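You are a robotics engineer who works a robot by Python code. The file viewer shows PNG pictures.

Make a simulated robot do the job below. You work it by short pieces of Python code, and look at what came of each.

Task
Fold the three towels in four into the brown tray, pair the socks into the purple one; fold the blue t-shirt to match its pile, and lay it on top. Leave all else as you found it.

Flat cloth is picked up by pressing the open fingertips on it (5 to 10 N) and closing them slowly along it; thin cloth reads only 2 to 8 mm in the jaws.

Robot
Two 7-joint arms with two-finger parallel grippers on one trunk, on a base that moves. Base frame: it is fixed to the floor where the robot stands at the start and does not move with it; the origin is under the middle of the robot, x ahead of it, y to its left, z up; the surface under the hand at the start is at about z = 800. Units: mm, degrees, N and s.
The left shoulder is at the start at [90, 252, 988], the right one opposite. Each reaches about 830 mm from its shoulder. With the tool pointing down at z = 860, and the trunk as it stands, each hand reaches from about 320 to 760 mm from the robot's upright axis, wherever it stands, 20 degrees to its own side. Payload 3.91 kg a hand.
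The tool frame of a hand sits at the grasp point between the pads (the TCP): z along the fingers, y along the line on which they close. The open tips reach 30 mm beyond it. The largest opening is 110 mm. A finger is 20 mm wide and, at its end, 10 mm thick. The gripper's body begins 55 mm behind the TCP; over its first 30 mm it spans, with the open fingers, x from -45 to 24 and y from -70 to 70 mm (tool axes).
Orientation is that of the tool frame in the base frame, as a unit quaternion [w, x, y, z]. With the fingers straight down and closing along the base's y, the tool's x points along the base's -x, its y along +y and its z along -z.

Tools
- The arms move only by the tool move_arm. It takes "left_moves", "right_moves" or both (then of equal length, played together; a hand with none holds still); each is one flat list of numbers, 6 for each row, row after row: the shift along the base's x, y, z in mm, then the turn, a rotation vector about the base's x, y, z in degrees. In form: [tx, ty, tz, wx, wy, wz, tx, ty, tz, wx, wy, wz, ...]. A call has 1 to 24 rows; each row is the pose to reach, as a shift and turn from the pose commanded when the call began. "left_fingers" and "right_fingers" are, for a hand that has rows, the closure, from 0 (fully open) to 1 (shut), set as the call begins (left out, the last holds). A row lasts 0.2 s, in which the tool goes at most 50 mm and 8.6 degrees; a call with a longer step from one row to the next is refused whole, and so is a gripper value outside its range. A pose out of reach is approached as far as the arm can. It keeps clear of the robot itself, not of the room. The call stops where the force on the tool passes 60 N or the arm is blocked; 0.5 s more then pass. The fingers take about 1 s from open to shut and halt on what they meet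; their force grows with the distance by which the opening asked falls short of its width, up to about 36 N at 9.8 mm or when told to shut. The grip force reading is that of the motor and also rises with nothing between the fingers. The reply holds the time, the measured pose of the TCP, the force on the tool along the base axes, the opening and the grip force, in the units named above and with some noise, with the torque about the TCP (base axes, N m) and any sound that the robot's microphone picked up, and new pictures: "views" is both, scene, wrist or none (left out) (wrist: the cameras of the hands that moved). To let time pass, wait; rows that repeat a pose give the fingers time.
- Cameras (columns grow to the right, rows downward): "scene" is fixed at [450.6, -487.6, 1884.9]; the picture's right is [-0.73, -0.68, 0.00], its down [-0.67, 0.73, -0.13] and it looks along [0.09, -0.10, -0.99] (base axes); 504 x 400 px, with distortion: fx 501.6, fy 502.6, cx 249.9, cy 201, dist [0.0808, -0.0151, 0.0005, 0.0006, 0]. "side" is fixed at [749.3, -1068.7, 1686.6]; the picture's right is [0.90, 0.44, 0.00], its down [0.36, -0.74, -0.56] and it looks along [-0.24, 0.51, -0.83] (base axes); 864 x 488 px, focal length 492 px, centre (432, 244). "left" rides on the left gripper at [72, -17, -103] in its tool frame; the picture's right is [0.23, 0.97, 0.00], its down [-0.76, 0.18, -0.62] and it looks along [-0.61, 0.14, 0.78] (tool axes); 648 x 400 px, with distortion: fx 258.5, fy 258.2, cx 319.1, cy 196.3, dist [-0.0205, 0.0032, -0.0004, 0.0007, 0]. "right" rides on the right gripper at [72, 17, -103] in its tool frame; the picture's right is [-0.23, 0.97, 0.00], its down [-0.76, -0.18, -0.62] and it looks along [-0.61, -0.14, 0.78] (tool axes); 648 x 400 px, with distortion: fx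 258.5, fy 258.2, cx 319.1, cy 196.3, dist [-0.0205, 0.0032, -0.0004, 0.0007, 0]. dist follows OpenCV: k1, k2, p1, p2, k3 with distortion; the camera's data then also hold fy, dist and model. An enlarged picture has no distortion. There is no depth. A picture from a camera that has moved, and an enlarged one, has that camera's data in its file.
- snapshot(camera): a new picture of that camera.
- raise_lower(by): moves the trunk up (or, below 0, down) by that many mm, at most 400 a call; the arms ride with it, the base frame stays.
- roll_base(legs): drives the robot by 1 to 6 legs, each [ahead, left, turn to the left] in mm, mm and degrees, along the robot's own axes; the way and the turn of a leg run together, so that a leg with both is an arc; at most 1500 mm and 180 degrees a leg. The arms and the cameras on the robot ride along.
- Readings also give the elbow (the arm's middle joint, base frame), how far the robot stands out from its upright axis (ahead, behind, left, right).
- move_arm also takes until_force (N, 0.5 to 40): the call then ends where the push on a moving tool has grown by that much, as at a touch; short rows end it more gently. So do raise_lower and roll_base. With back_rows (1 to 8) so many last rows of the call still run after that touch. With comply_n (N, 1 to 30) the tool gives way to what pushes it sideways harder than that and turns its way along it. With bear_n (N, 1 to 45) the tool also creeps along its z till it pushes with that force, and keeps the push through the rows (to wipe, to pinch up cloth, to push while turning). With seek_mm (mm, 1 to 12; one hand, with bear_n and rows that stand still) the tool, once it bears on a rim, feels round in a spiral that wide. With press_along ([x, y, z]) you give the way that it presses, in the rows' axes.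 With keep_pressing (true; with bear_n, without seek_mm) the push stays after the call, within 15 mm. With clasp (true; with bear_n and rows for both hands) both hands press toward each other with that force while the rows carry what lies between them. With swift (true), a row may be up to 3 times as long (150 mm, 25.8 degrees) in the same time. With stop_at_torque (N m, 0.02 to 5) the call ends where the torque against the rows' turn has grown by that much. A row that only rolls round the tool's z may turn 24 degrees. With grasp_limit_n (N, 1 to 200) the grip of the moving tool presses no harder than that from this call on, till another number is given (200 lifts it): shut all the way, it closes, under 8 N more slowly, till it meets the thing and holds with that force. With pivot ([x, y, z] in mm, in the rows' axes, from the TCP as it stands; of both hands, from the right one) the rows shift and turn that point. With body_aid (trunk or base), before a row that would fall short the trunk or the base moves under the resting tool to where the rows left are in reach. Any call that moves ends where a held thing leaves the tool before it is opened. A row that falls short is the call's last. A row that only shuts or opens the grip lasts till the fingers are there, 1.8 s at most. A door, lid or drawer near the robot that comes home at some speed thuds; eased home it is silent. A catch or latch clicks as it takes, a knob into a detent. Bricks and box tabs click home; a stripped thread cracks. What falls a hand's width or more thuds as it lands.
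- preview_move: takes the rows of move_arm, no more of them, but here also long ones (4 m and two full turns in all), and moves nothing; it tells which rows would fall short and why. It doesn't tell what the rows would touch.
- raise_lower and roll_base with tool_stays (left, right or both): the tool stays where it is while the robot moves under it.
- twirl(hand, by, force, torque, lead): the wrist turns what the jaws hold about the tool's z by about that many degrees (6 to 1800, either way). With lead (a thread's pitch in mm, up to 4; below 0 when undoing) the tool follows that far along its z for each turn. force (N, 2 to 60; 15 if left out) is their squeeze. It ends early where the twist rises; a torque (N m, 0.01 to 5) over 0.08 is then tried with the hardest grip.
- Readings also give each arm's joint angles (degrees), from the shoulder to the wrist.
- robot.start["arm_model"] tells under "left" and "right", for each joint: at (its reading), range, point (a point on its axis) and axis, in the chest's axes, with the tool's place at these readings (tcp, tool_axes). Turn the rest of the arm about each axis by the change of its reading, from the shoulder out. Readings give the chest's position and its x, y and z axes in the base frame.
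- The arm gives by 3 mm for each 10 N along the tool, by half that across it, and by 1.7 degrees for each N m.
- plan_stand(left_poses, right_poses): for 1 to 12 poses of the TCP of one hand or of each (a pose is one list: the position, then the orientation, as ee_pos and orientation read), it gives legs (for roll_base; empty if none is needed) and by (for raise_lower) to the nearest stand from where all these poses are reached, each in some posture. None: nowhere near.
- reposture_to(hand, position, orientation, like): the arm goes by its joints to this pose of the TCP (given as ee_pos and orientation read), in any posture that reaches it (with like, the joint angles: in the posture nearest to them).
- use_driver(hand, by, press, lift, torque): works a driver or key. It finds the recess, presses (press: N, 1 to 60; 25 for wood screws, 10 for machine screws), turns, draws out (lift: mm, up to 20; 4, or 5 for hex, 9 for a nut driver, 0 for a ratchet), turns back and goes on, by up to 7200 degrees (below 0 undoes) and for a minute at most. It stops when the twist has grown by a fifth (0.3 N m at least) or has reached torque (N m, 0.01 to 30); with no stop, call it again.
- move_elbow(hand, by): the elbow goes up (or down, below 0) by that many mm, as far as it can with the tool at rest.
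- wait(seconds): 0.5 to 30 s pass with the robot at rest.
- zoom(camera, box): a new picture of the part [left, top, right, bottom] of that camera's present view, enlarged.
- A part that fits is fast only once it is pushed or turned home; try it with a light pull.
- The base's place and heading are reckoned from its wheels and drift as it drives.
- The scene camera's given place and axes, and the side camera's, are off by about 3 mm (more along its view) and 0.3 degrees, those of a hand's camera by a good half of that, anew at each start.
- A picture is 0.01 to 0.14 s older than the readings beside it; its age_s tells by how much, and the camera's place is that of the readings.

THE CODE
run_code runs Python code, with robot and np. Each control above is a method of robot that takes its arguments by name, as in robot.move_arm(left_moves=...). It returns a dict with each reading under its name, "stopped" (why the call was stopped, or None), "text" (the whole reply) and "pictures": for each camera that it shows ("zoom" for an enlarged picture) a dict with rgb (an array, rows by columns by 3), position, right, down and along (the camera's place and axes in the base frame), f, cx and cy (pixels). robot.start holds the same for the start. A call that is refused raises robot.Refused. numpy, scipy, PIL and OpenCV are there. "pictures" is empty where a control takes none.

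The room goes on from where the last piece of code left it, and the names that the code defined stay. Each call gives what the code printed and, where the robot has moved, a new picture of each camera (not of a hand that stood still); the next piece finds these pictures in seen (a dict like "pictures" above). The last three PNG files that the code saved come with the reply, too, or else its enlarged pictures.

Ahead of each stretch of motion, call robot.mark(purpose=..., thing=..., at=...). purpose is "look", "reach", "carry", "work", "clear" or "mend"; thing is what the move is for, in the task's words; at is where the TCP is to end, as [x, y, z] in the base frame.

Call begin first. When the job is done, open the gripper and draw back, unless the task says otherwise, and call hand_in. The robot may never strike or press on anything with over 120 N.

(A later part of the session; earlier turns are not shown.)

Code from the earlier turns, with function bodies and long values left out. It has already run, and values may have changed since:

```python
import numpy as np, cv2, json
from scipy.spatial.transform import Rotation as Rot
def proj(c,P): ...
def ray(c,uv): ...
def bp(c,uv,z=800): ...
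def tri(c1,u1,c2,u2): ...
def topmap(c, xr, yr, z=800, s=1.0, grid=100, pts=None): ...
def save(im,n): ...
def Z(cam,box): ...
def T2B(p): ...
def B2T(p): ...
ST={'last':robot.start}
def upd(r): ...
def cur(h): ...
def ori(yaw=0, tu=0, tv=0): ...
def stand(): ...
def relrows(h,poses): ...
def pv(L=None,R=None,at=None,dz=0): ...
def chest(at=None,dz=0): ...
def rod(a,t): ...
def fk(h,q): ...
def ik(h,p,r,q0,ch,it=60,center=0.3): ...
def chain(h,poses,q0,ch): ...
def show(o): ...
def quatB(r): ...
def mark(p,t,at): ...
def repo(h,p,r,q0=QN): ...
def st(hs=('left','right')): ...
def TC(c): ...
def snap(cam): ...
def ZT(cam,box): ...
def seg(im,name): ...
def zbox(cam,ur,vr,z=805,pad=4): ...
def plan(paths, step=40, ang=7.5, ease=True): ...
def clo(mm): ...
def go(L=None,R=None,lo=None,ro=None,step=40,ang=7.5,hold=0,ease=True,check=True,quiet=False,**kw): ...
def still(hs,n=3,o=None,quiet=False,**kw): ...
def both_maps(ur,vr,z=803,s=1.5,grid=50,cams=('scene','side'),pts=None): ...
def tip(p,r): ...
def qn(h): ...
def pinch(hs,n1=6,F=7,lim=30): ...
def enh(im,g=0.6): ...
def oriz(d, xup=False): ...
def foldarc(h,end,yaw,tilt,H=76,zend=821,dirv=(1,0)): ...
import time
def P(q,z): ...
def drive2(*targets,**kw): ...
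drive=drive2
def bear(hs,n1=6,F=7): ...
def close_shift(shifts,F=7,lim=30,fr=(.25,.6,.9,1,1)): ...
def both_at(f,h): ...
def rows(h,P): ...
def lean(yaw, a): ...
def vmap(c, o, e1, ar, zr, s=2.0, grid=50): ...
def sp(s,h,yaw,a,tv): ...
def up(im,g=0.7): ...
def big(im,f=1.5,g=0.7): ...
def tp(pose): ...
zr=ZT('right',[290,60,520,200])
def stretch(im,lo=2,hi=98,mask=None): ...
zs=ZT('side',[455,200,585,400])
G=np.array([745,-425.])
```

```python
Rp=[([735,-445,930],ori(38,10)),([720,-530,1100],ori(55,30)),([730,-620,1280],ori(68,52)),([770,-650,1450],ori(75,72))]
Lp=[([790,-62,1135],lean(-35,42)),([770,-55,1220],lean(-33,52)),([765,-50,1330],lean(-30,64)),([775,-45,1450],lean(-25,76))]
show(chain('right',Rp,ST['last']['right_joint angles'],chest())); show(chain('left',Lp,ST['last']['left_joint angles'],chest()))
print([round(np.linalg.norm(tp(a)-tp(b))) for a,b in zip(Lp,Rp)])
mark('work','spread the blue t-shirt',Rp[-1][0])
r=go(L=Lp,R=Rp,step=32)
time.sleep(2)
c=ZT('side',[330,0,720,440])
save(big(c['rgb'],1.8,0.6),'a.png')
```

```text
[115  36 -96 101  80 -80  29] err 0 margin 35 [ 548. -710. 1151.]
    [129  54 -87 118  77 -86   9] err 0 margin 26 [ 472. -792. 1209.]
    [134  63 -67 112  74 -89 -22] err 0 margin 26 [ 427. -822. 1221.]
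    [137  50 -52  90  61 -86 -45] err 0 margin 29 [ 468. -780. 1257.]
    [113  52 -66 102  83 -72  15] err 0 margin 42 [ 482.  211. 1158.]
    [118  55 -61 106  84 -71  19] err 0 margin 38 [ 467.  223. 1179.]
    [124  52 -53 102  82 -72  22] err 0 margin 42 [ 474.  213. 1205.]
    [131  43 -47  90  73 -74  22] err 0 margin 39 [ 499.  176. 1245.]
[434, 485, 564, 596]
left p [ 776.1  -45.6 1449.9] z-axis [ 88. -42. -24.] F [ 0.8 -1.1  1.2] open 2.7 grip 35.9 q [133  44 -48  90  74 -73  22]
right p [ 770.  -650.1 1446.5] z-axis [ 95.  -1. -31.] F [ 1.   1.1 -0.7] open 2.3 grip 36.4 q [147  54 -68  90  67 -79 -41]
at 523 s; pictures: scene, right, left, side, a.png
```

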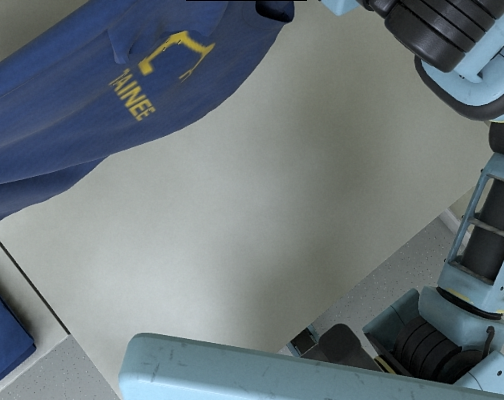

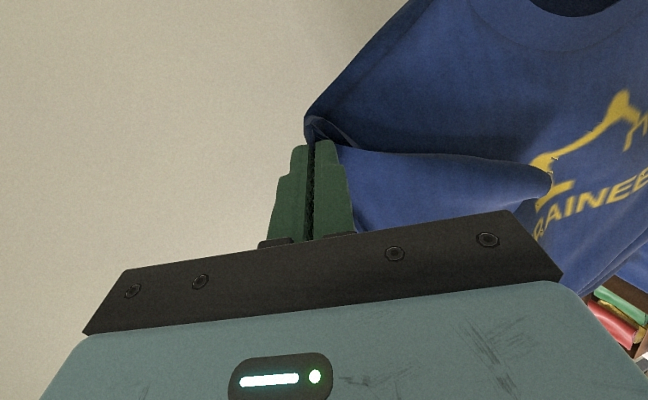

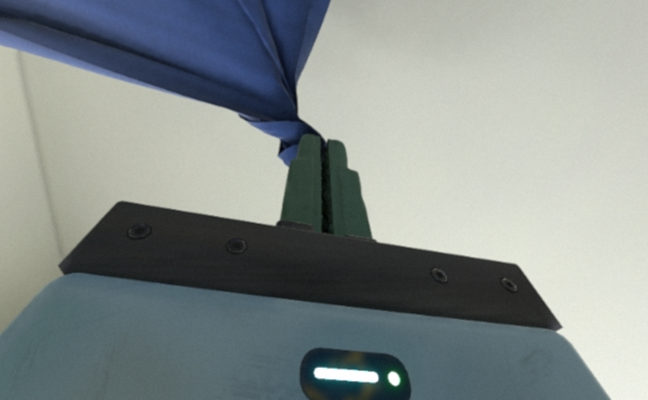

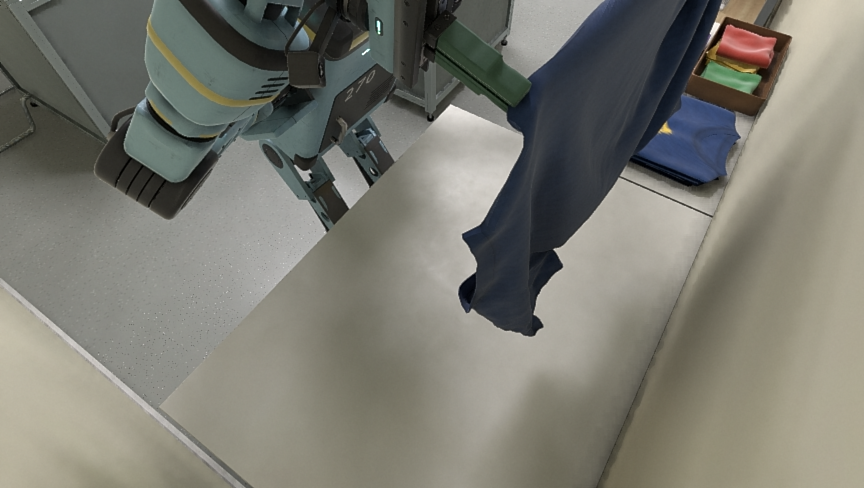

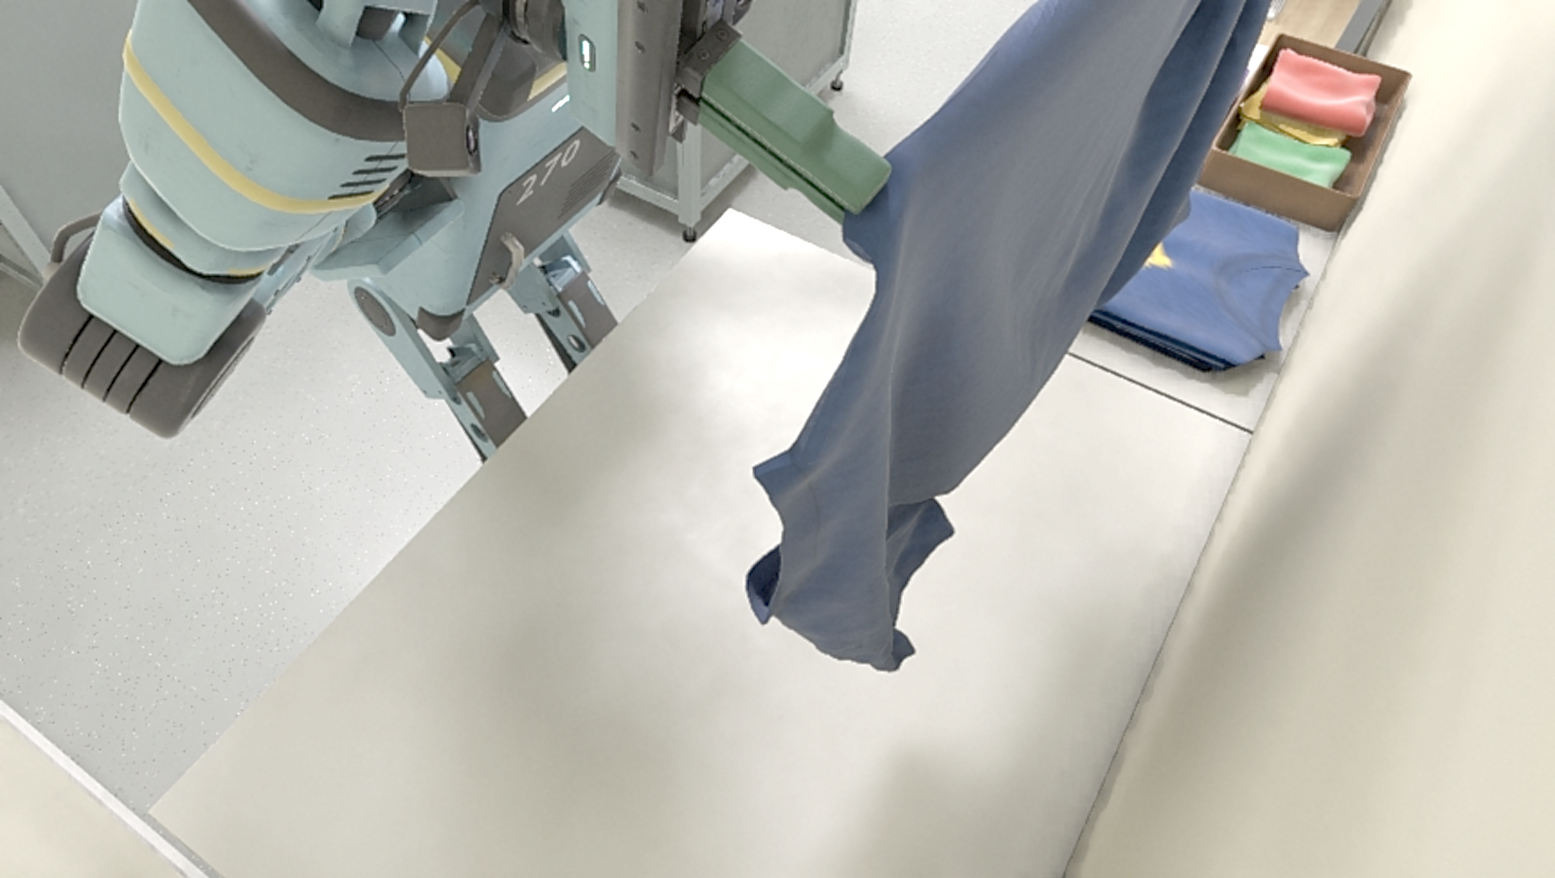

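```python
save(big(Z('left',[170,20,390,190])['rgb'],2,0.6),'l.png')
c=ZT('scene',[0,0,320,250]); save(big(c['rgb'],2,0.6),'c.png')
save(up(vmap(c,(775,-365),(0,-1),(-400,400),(760,1500),s=1.2,grid=100),0.6),'v.png')
```

```text
at 524 s; pictures: l.png, c.png, v.png
```

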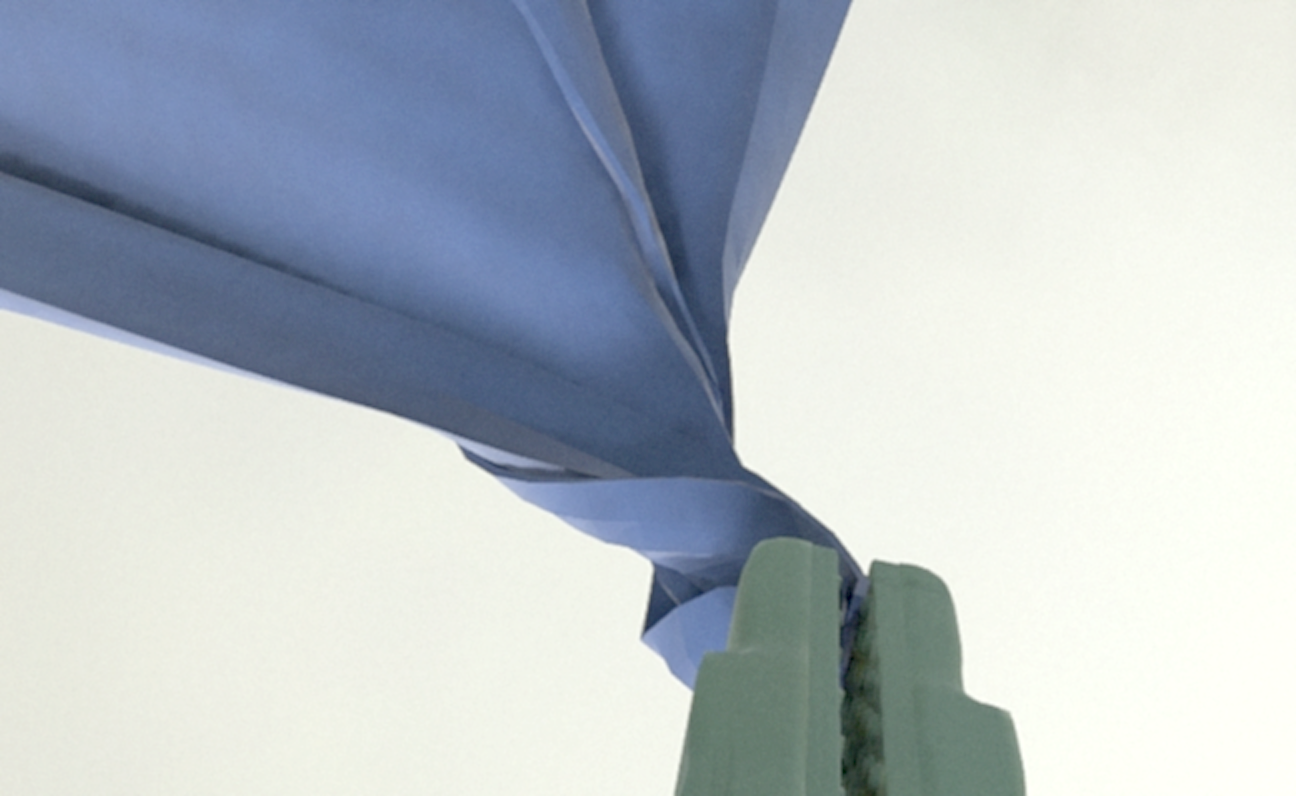

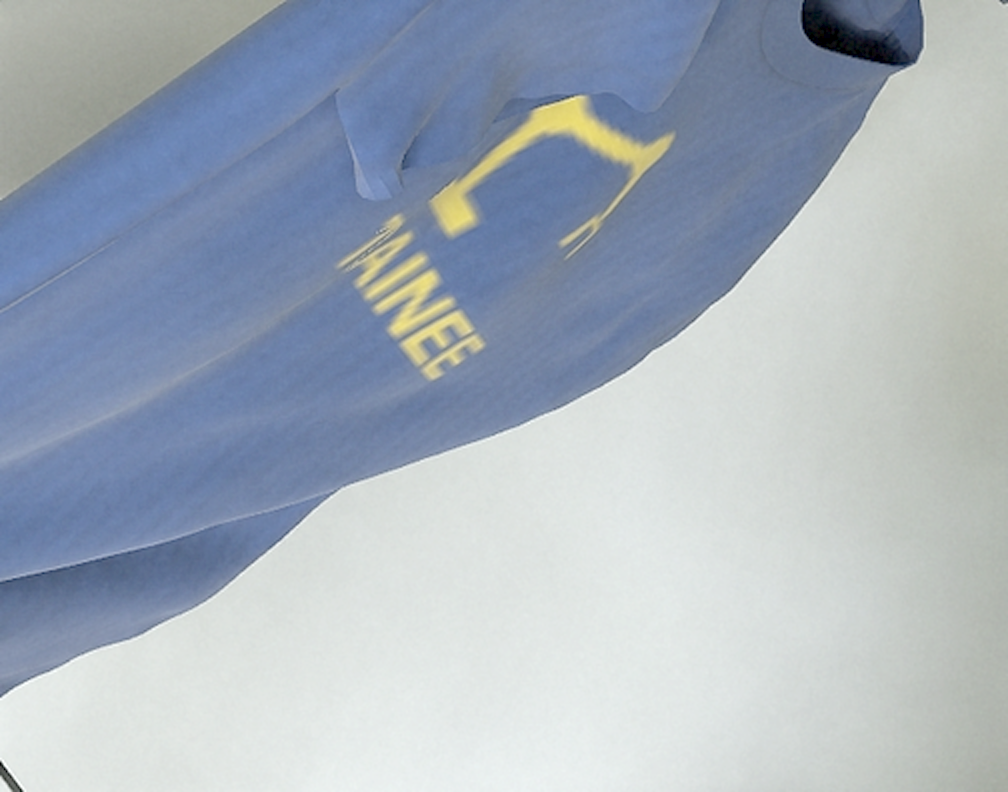

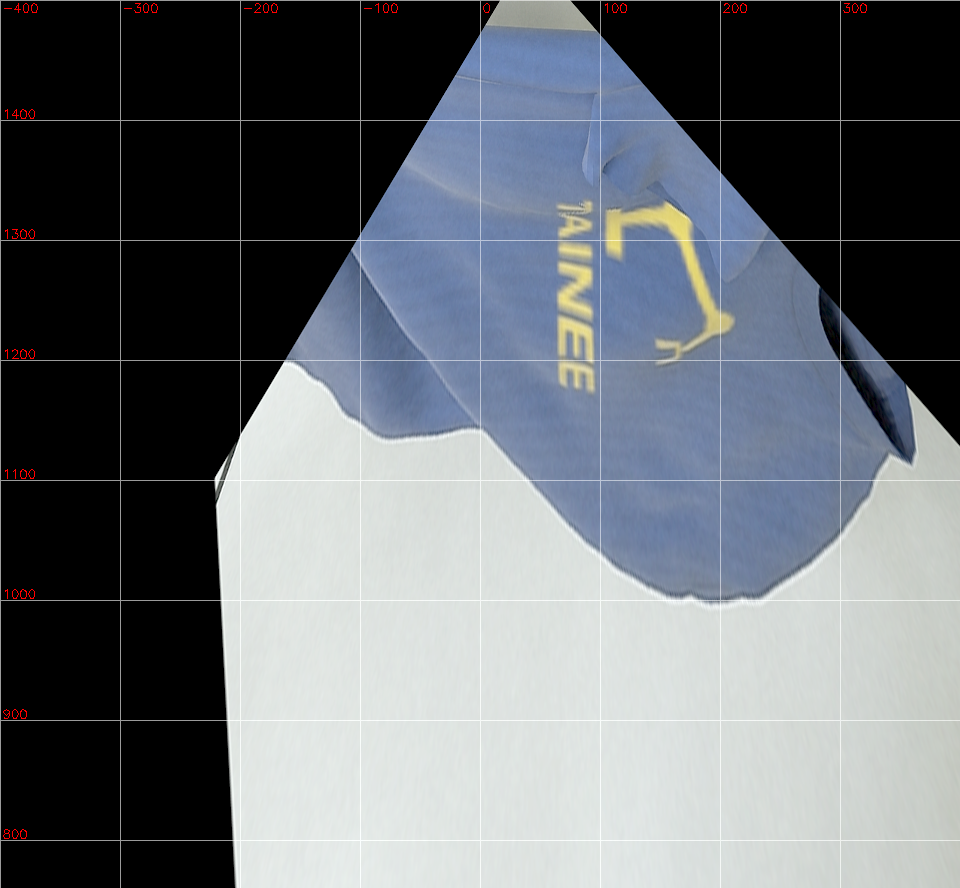

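```python
p,o=cur('left')
Lp=[(p+[0,4,0],o*Rot.from_rotvec([0,0,np.radians(-70)])),(p+[0,14,0],o*Rot.from_rotvec([0,0,np.radians(-142)]))]
mark('work','untwist the blue t-shirt',Lp[-1][0])
r=go(L=Lp,ang=8.3)
time.sleep(1.5); st(('right',))
save(big(Z('left',[170,0,520,220])['rgb'],2,0.6),'l.png')
c=ZT('scene',[0,0,320,250]); save(big(c['rgb'],2,0.6),'c.png')
save(big(Z('side',[420,0,760,360])['rgb'],1.6,0.6),'a.png')
```

```text
left p [ 775.6  -31.3 1449.8] z-axis [ 87. -42. -24.] F [ 1.2 -1.6  1.6] open 2.7 grip 36.1 q [125  39 -34  89  68 -81 160]
right p [ 769.7 -649.7 1446. ] z-axis [ 95.  -1. -31.] F [ 0.7  1.4 -0.2] open 2.3 grip 35.6 q [147  55 -68  91  67 -79 -41]
at 529 s; pictures: scene, left, side, l.png, c.png, a.png
```

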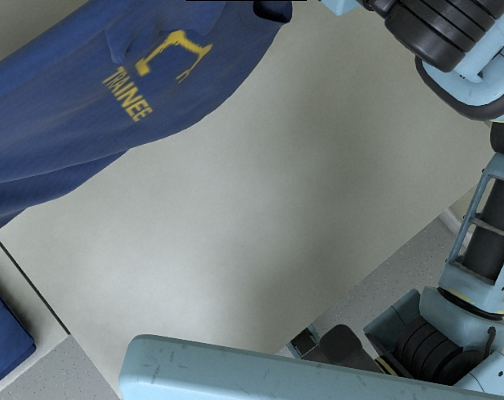

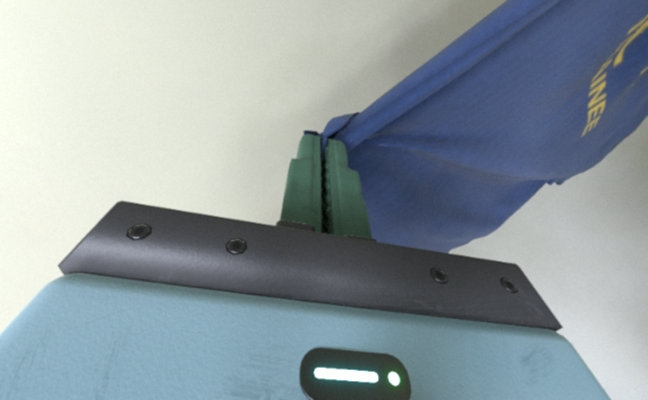

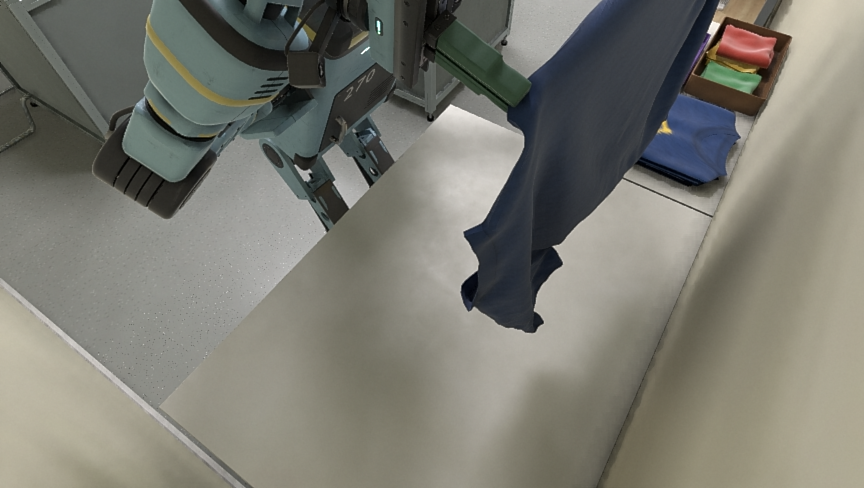

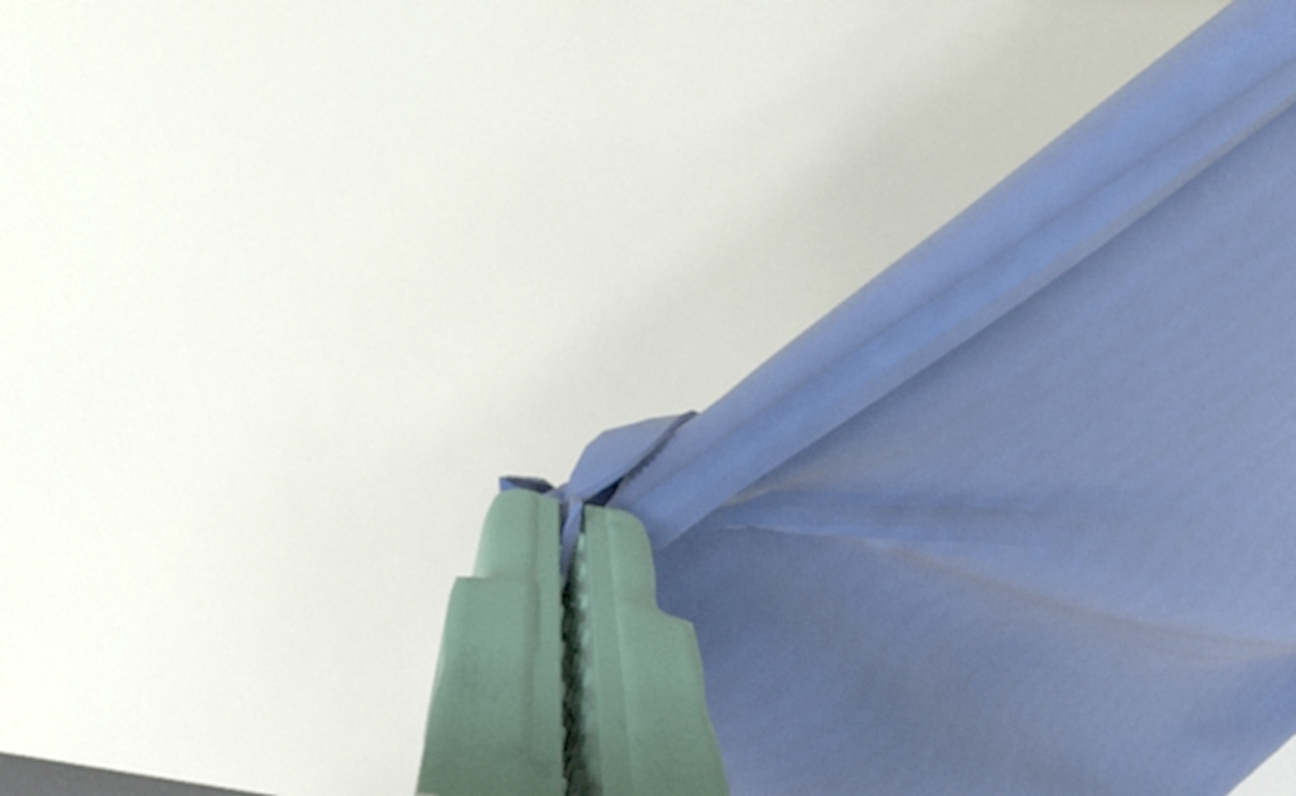

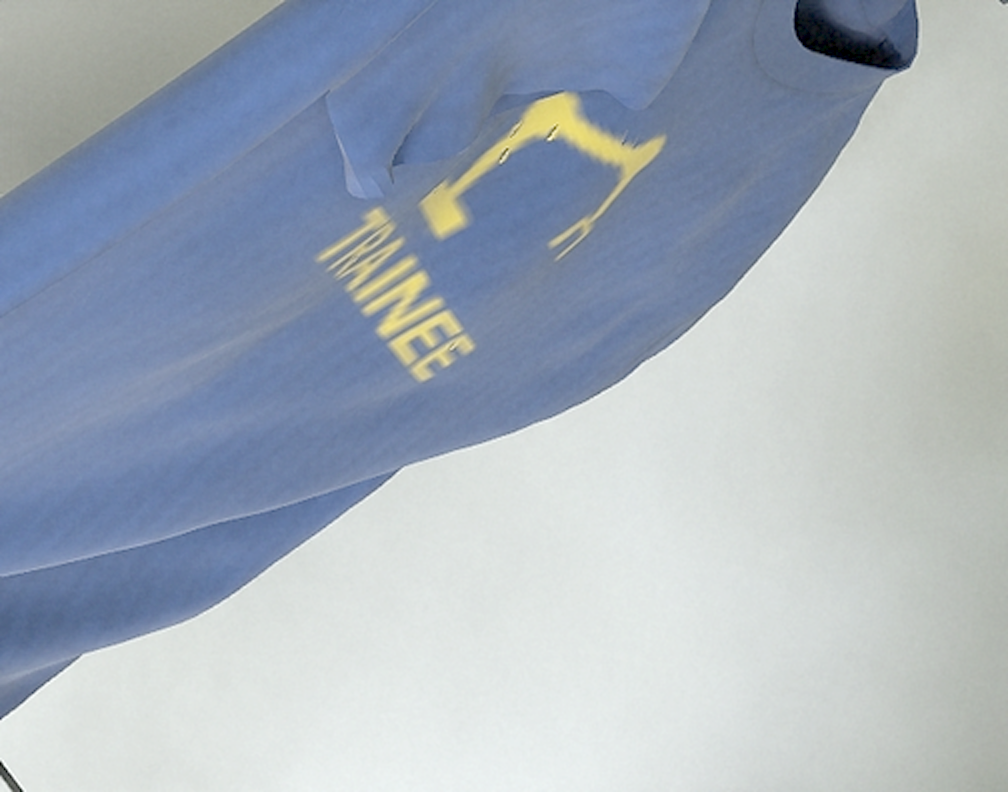

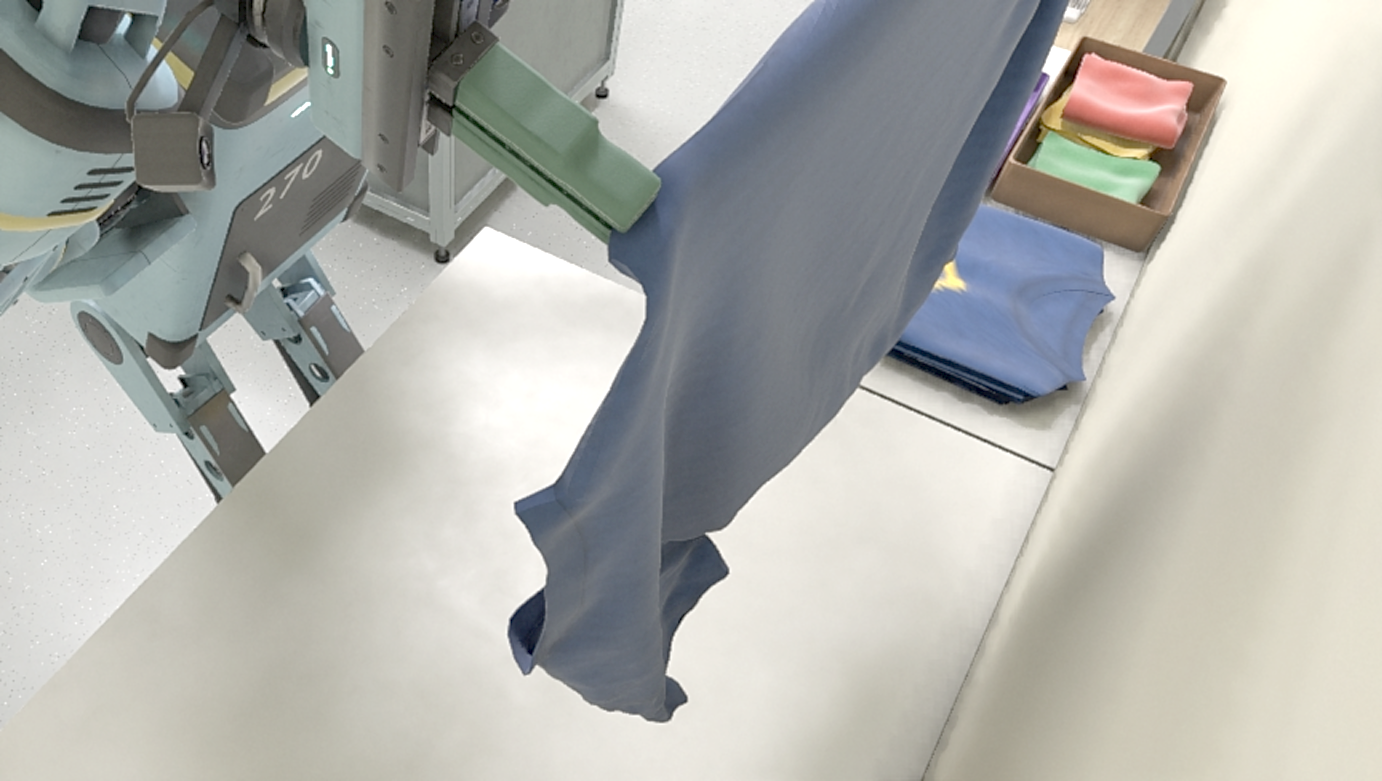

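```python
c=snap('side'); o_=np.array(c['position'])
for nm,uv in [('low',(535,331)),('S2?',(562,265)),('collar',(463,235))]:
    d=np.array(ray(c,np.array(uv,float))).reshape(-1)[-3:]
    print(nm,[np.round(o_+(U-o_[0])/d[0]*d) for U in (760,790,820)])
cl=snap('left'); 
print(tri(c,np.array((535,331.)),cl,np.array((561,183.))),tri(c,np.array((562,265.)),cl,np.array((561,183.))))
def rollz(r,a): return r*Rot.from_rotvec([0,0,np.radians(a)])
ch=chest((245,-370,0))
Lq=[([975,-100,1440],rollz(lean(-15,80),-140)),([900,-100,1340],rollz(lean(-20,70),-135)),([760,-100,1220],rollz(lean(-25,52),-130)),([640,-100,1110],rollz(lean(-25,36),-120))]
Rq=[([975,-712,1440],ori(75,78)),([900,-712,1340],ori(75,68)),([760,-712,1220],ori(75,50)),([640,-712,1110],ori(75,34))]
show(chain('left',Lq,ST['last']['left_joint angles'],ch)); show(chain('right',Rq,ST['last']['right_joint angles'],ch))
```

```text
low [array([ 760.,   96., -423.]), array([ 790., -152.,   73.]), array([ 820., -400.,  569.])]
S2? [array([760.,  83., 174.]), array([ 790., -162.,  530.]), array([ 820., -406.,  886.])]
collar [array([ 760., -711., 1297.]), array([ 790., -769., 1389.]), array([ 820., -827., 1480.])]
(array([ 837. , -536.2,  843.3]), np.float64(0.42210117634846267)) (array([ 819.8, -454.3,  953.2]), np.float64(6.101245595356705))
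    [122  20 -23  60  41 -69 141] err 0 margin 31 [ 620.  -19. 1220.]
    [107  31 -23  89  51 -84 146] err 0 margin 26 [ 599.   44. 1139.]
    [102  60 -37 120  78 -85 159] err 0 margin 13 [ 494.  158. 1137.]
    [101  78 -47 143  88 -82 160] err 0 margin 1 [ 404.  201. 1151.]
    [133  32 -54  59  49 -63 -55] err 0 margin 37 [ 582. -781. 1261.]
    [124  48 -56  90  54 -76 -41] err 0 margin 39 [ 542. -856. 1208.]
    [124  69 -64 121  72 -86 -26] err 0 margin 23 [ 449. -924. 1190.]
    [113  84 -61 142  83 -89 -18] err 0 margin 2 [ 367. -952. 1168.]
at 529 s; pictures: none, as the robot has not moved
```

```python
mark('work','lay the blue t-shirt flat',[700,-712,1180])
r=drive((240,-360,0))
pl=cur('left')[0]; pr=cur('right')[0]; print(pl,pr)
vL=-97; vR=-716
Lq=[([945,vL-3,1445],rollz(lean(-17,80),-140)),([950,vL-3,1405],rollz(lean(-17,78),-138)),([850,vL,1325],rollz(lean(-22,68),-135)),([710,vL,1200],rollz(lean(-27,50),-130))]
Rq=[([945,vR,1445],ori(75,78)),([950,vR,1405],ori(75,76)),([850,vR,1325],ori(75,66)),([710,vR,1200],ori(75,48))]
print([round(np.linalg.norm(tp(a)-tp(b))) for a,b in zip(Lq,Rq)], np.linalg.norm(tp(cur('left'))-tp(cur('right'))))
r=go(L=Lq[:1],R=Rq[:1],step=22,hold=4)
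time.sleep(2.5)
save(big(Z('side',[480,0,830,420])['rgb'],1.6,0.6),'a.png')
```

```text
drive [[ 44. -72.  -0.]] None -> stand [ 241.6 -360.2    0. ]
[ 822.6 -108.  1449.3] [ 813.6 -726.2 1445.8]
[610, 610, 611, 611] 609.190351752219
left p [ 945.1  -99.6 1444.3] z-axis [ 94. -29. -18.] F [ 1.  -2.   1.6] open 2.7 grip 36.1 q [126  29 -40  67  56 -66 150]
right p [ 945.  -714.7 1444.6] z-axis [ 98.   0. -21.] F [ 0.7  1.5 -0.5] open 2.3 grip 36.1 q [140  40 -70  66  60 -60 -48]
at 534 s; pictures: scene, right, left, side, a.png
```

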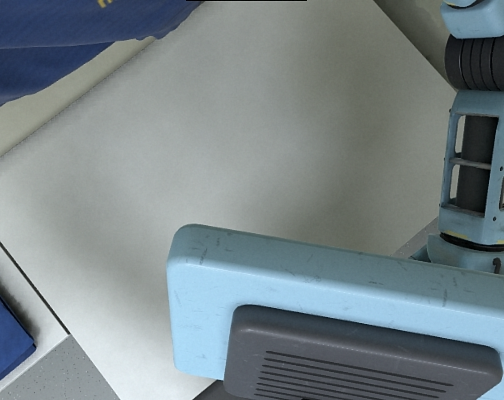

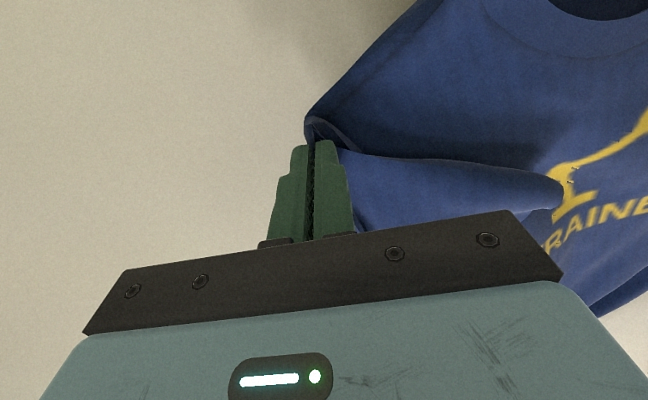

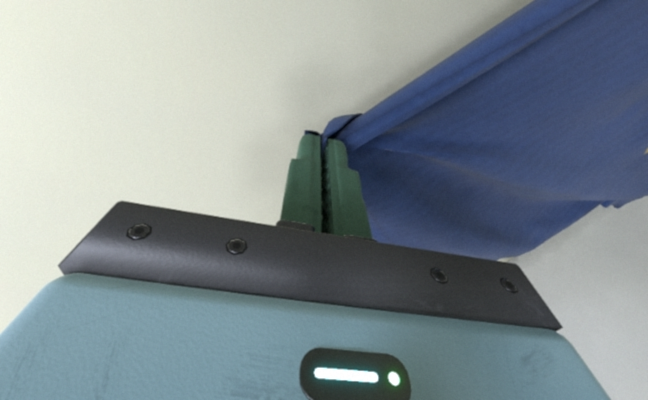

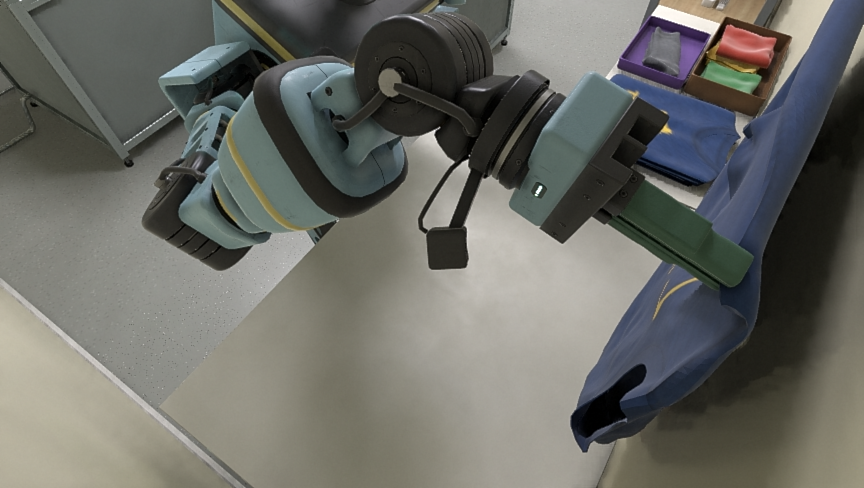

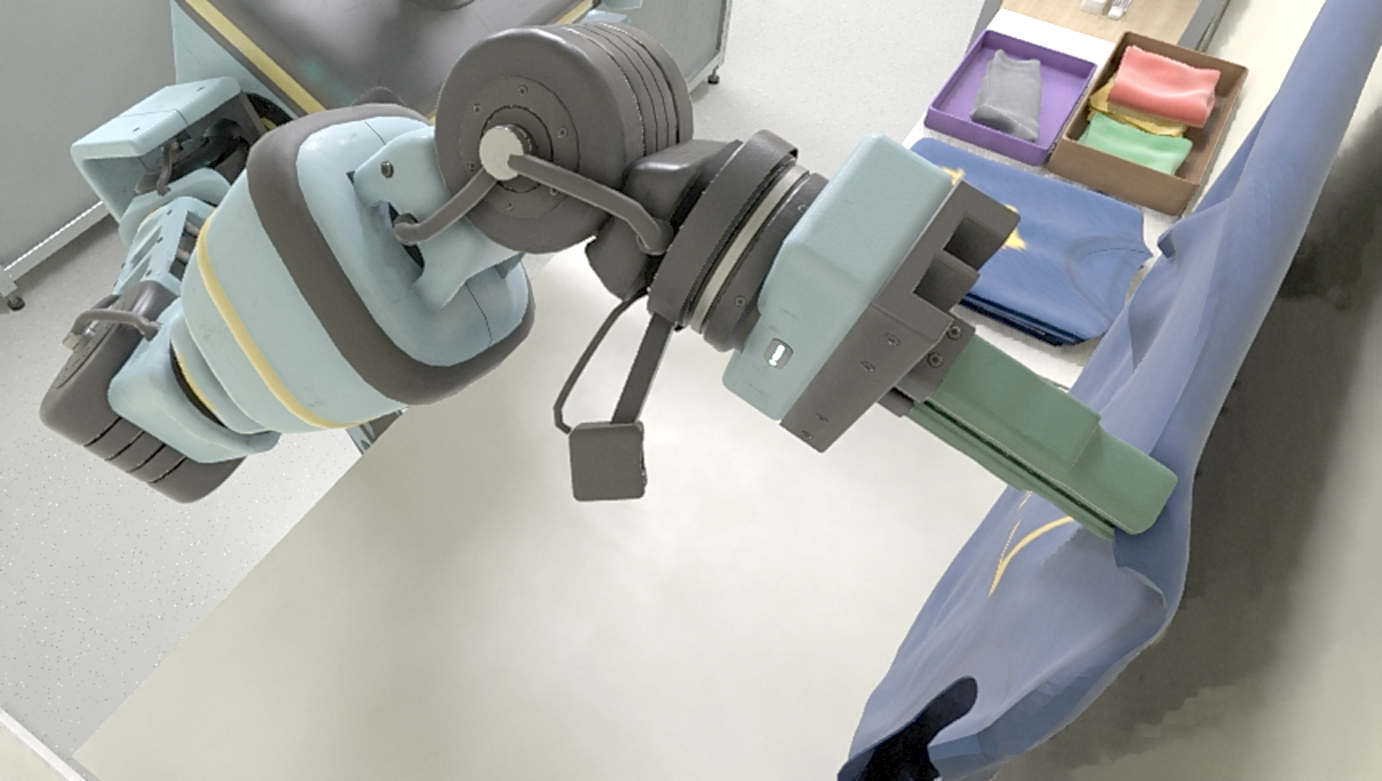

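```python
Lq=[([935,vL-4,1400],rollz(lean(-17,78),-138)),([840,vL-3,1315],rollz(lean(-22,68),-135)),([700,vL-3,1195],rollz(lean(-27,50),-130))]
Rq=[([935,vR,1398],ori(75,76)),([840,vR,1310],ori(75,66)),([700,vR,1188],ori(75,48))]
r=go(L=Lq,R=Rq,step=22)
save(big(Z('side',[400,60,760,440])['rgb'],1.7,0.6),'a.png')
save(up(both_maps((600,1060),(-850,0),z=808,s=1.0,grid=100),0.6),'m.png')
```

```text
left p [ 699.9  -99.9 1195.5] z-axis [ 69. -35. -64.] F [ 1.4 -1.6  1.1] open 2.7 grip 35.7 q [ 97  66 -34 131  82 -84 164]
right p [ 699.6 -716.1 1188.8] z-axis [ 75.  -0. -66.] F [ 0.6  1.7 -0.3] open 2.3 grip 36.2 q [129  80 -71 132  76 -83 -23]
at 539 s; pictures: scene, right, left, side, a.png, m.png
```

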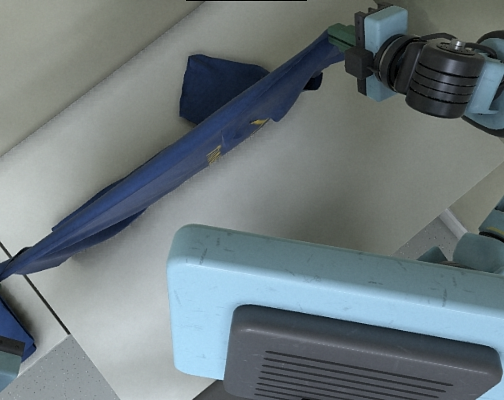

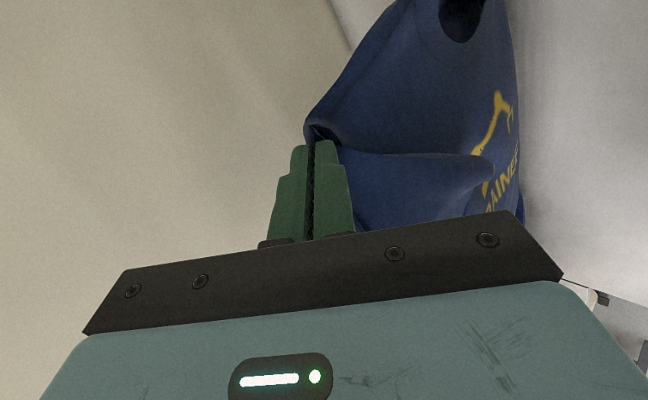

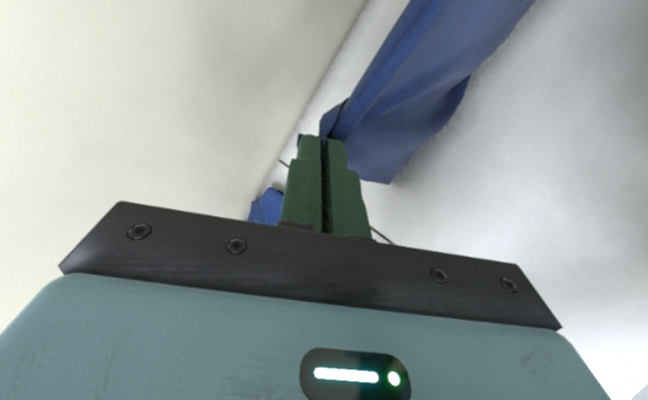

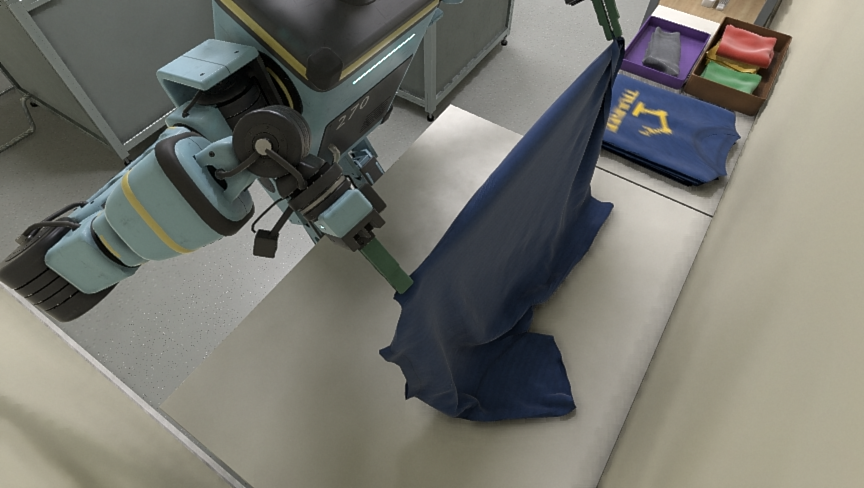

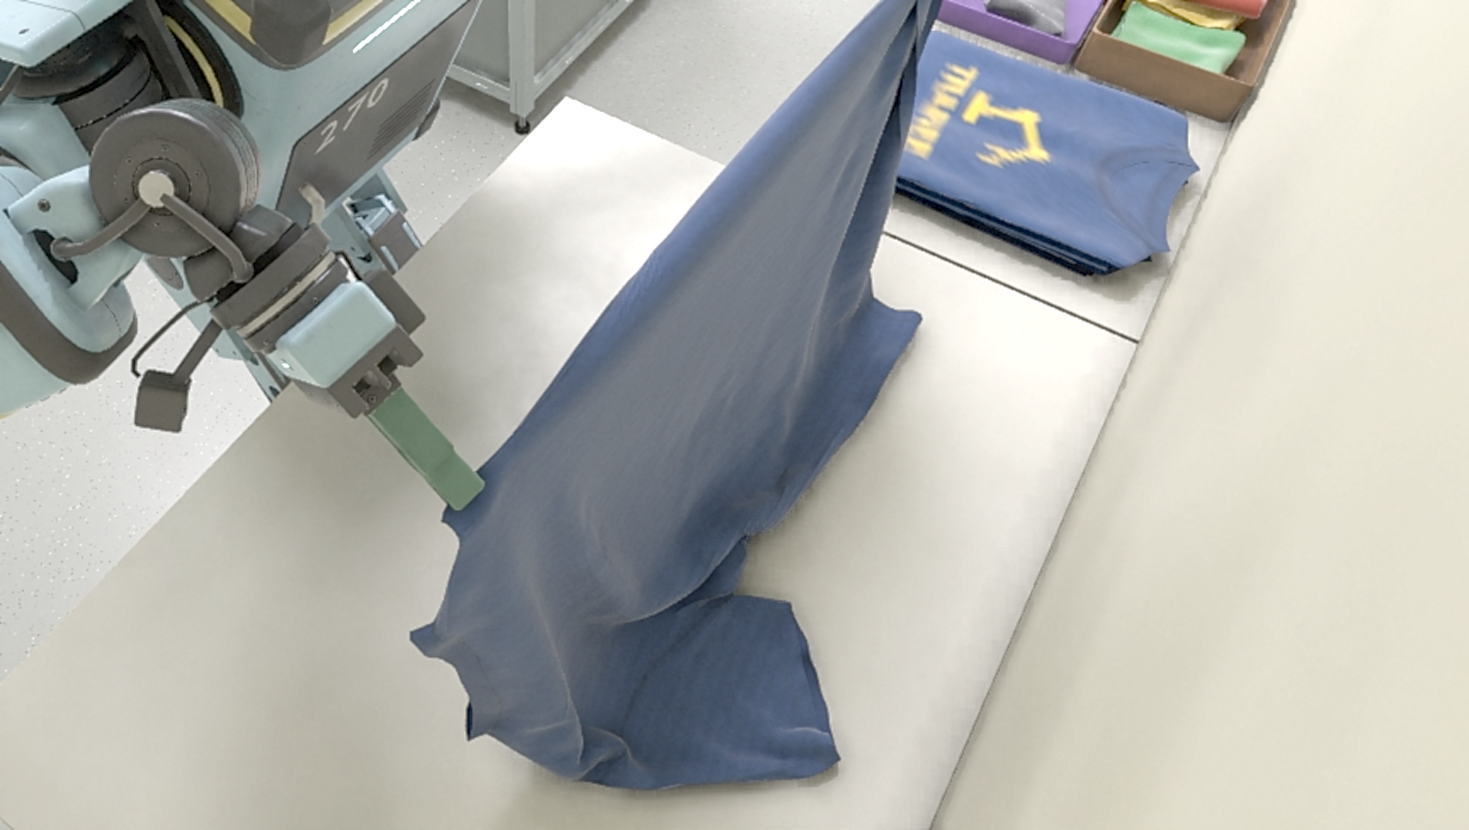

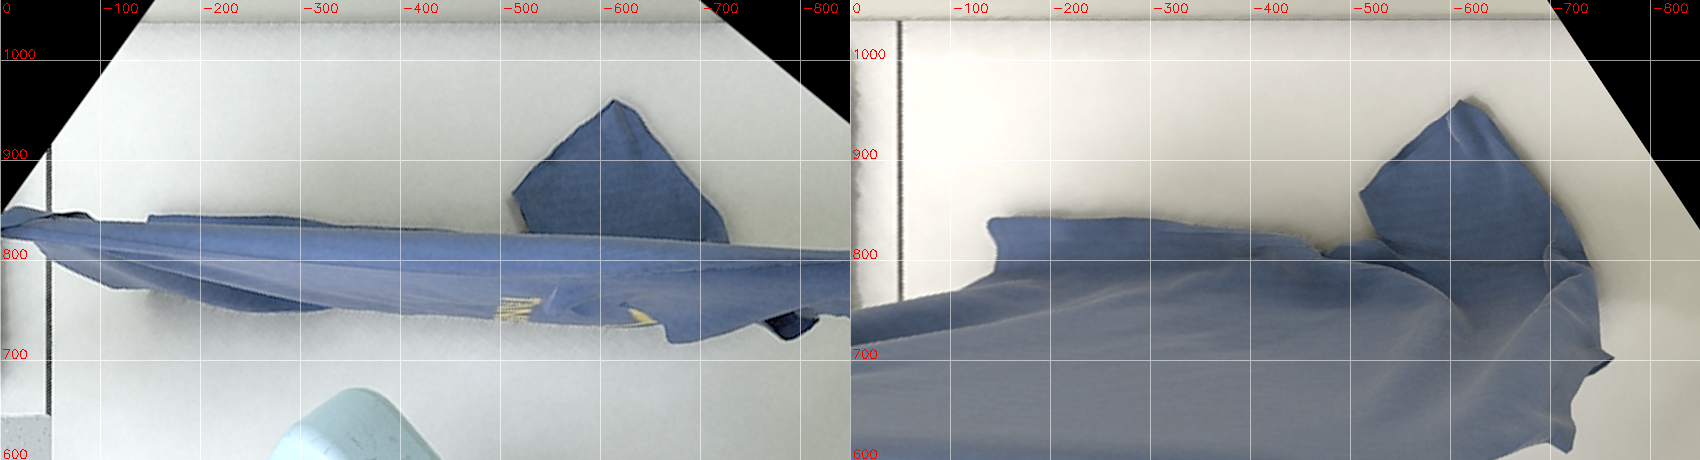

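```python
r=drive((50,-370,0),tool_stays='both'); st()
Lq=[([590,vL-3,1090],rollz(lean(-28,34),-122)),([470,vL-3,985],rollz(lean(-28,16),-118)),([405,vL-3,905],rollz(lean(-28,4),-115))]
Rq=[([590,vR,1083],ori(75,32)),([470,vR+3,982],ori(75,14)),([405,vR+6,902],ori(75,2))]
show(chain('left',Lq,ST['last']['left_joint angles'],chest())); show(chain('right',Rq,ST['last']['right_joint angles'],chest()))
print([round(np.linalg.norm(tp(a)-tp(b))) for a,b in zip(Lq,Rq)])
print(pv(Lq,Rq))
```

```text
drive [[-192.  -10.    0.]] None -> stand [  57.7 -369.5    0.1]
left p [ 703.6  -99.3 1195.7] z-axis [ 69. -35. -64.] F [ 1.1 -1.9  1.1] open 2.7 grip 36.1 q [105  45 -44  91  71 -79 140]
right p [ 703.6 -714.9 1188.4] z-axis [ 75.  -0. -66.] F [ 0.6  1.7 -0.6] open 2.3 grip 36.1 q [126  55 -78  94  67 -73 -35]
    [105  61 -60 114  80 -80 145] err 0 margin 27 [ 299.  159. 1136.]
    [103  69 -73 133  81 -83 153] err 0 margin 11 [ 258.  182. 1132.]
    [ 94  69 -81 138  75 -86 156] err 0 margin 6 [ 254.  181. 1108.]
    [119  68 -78 115  74 -81 -27] err 0 margin 29 [ 269. -920. 1171.]
    [110  78 -82 131  80 -85 -21] err 0 margin 13 [ 217. -942. 1150.]
    [ 98  80 -85 135  78 -83 -19] err 0 margin 9 [ 203. -945. 1131.]
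[610, 610, 609]
every row is in reach
at 545 s; pictures: scene, right, left, side
```

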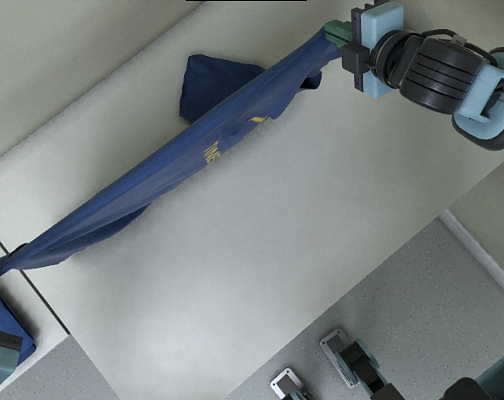

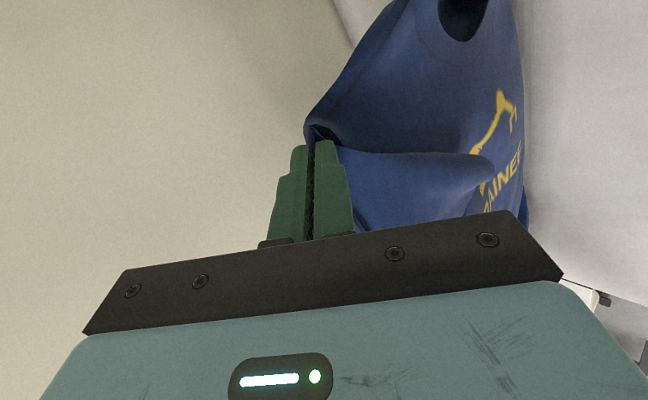

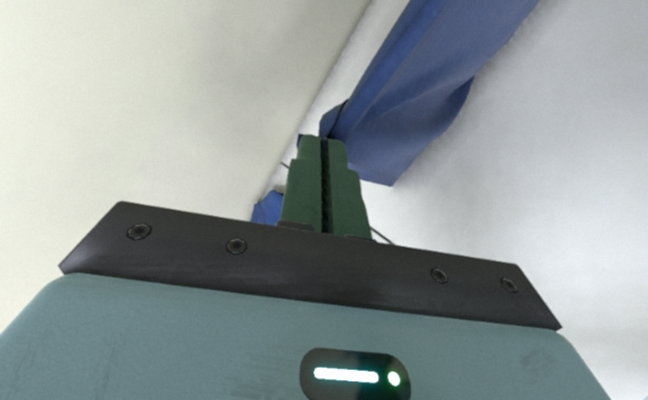

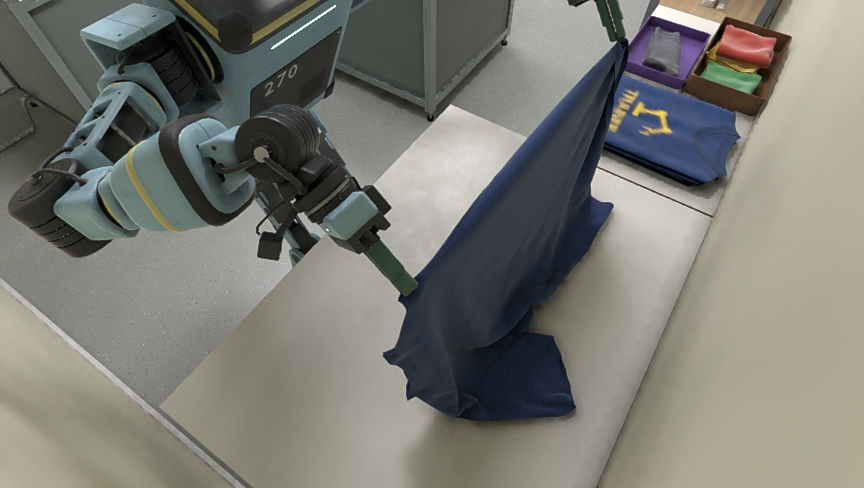

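```python
Lq=[tip([590,-108,1105],rollz(lean(-28,38),-124)),tip([490,-108,1045],rollz(lean(-28,26),-120)),tip([440,-108,1025],rollz(lean(-28,22),-118))]
Rq=[tip([590,-715,1100],ori(75,36)),tip([490,-715,1045],ori(75,24)),tip([440,-715,1028],ori(75,20))]
print([round(np.linalg.norm(tp(a)-tp(b))) for a,b in zip(Lq,Rq)])
r=go(L=Lq,R=Rq,step=24)
save(big(Z('side',[280,60,660,440])['rgb'],1.7,0.6),'a.png')
save(up(both_maps((340,1060),(-850,0),z=808,s=1.0,grid=100),0.6),'m.png')
```

```text
[609, 609, 608]
left p [ 429.6 -103.6 1053.2] z-axis [ 33. -18. -93.] F [ 1.7 -1.9  0.4] open 2.7 grip 36.4 q [ 88  71 -43 142  88 -93 157]
right p [ 428.8 -715.1 1055.8] z-axis [ 34.   0. -94.] F [ 0.3  2.5 -0.3] open 1.9 grip 36.5 q [118  84 -75 140  88 -90 -20]
at 549 s; pictures: scene, right, left, side, a.png, m.png
```

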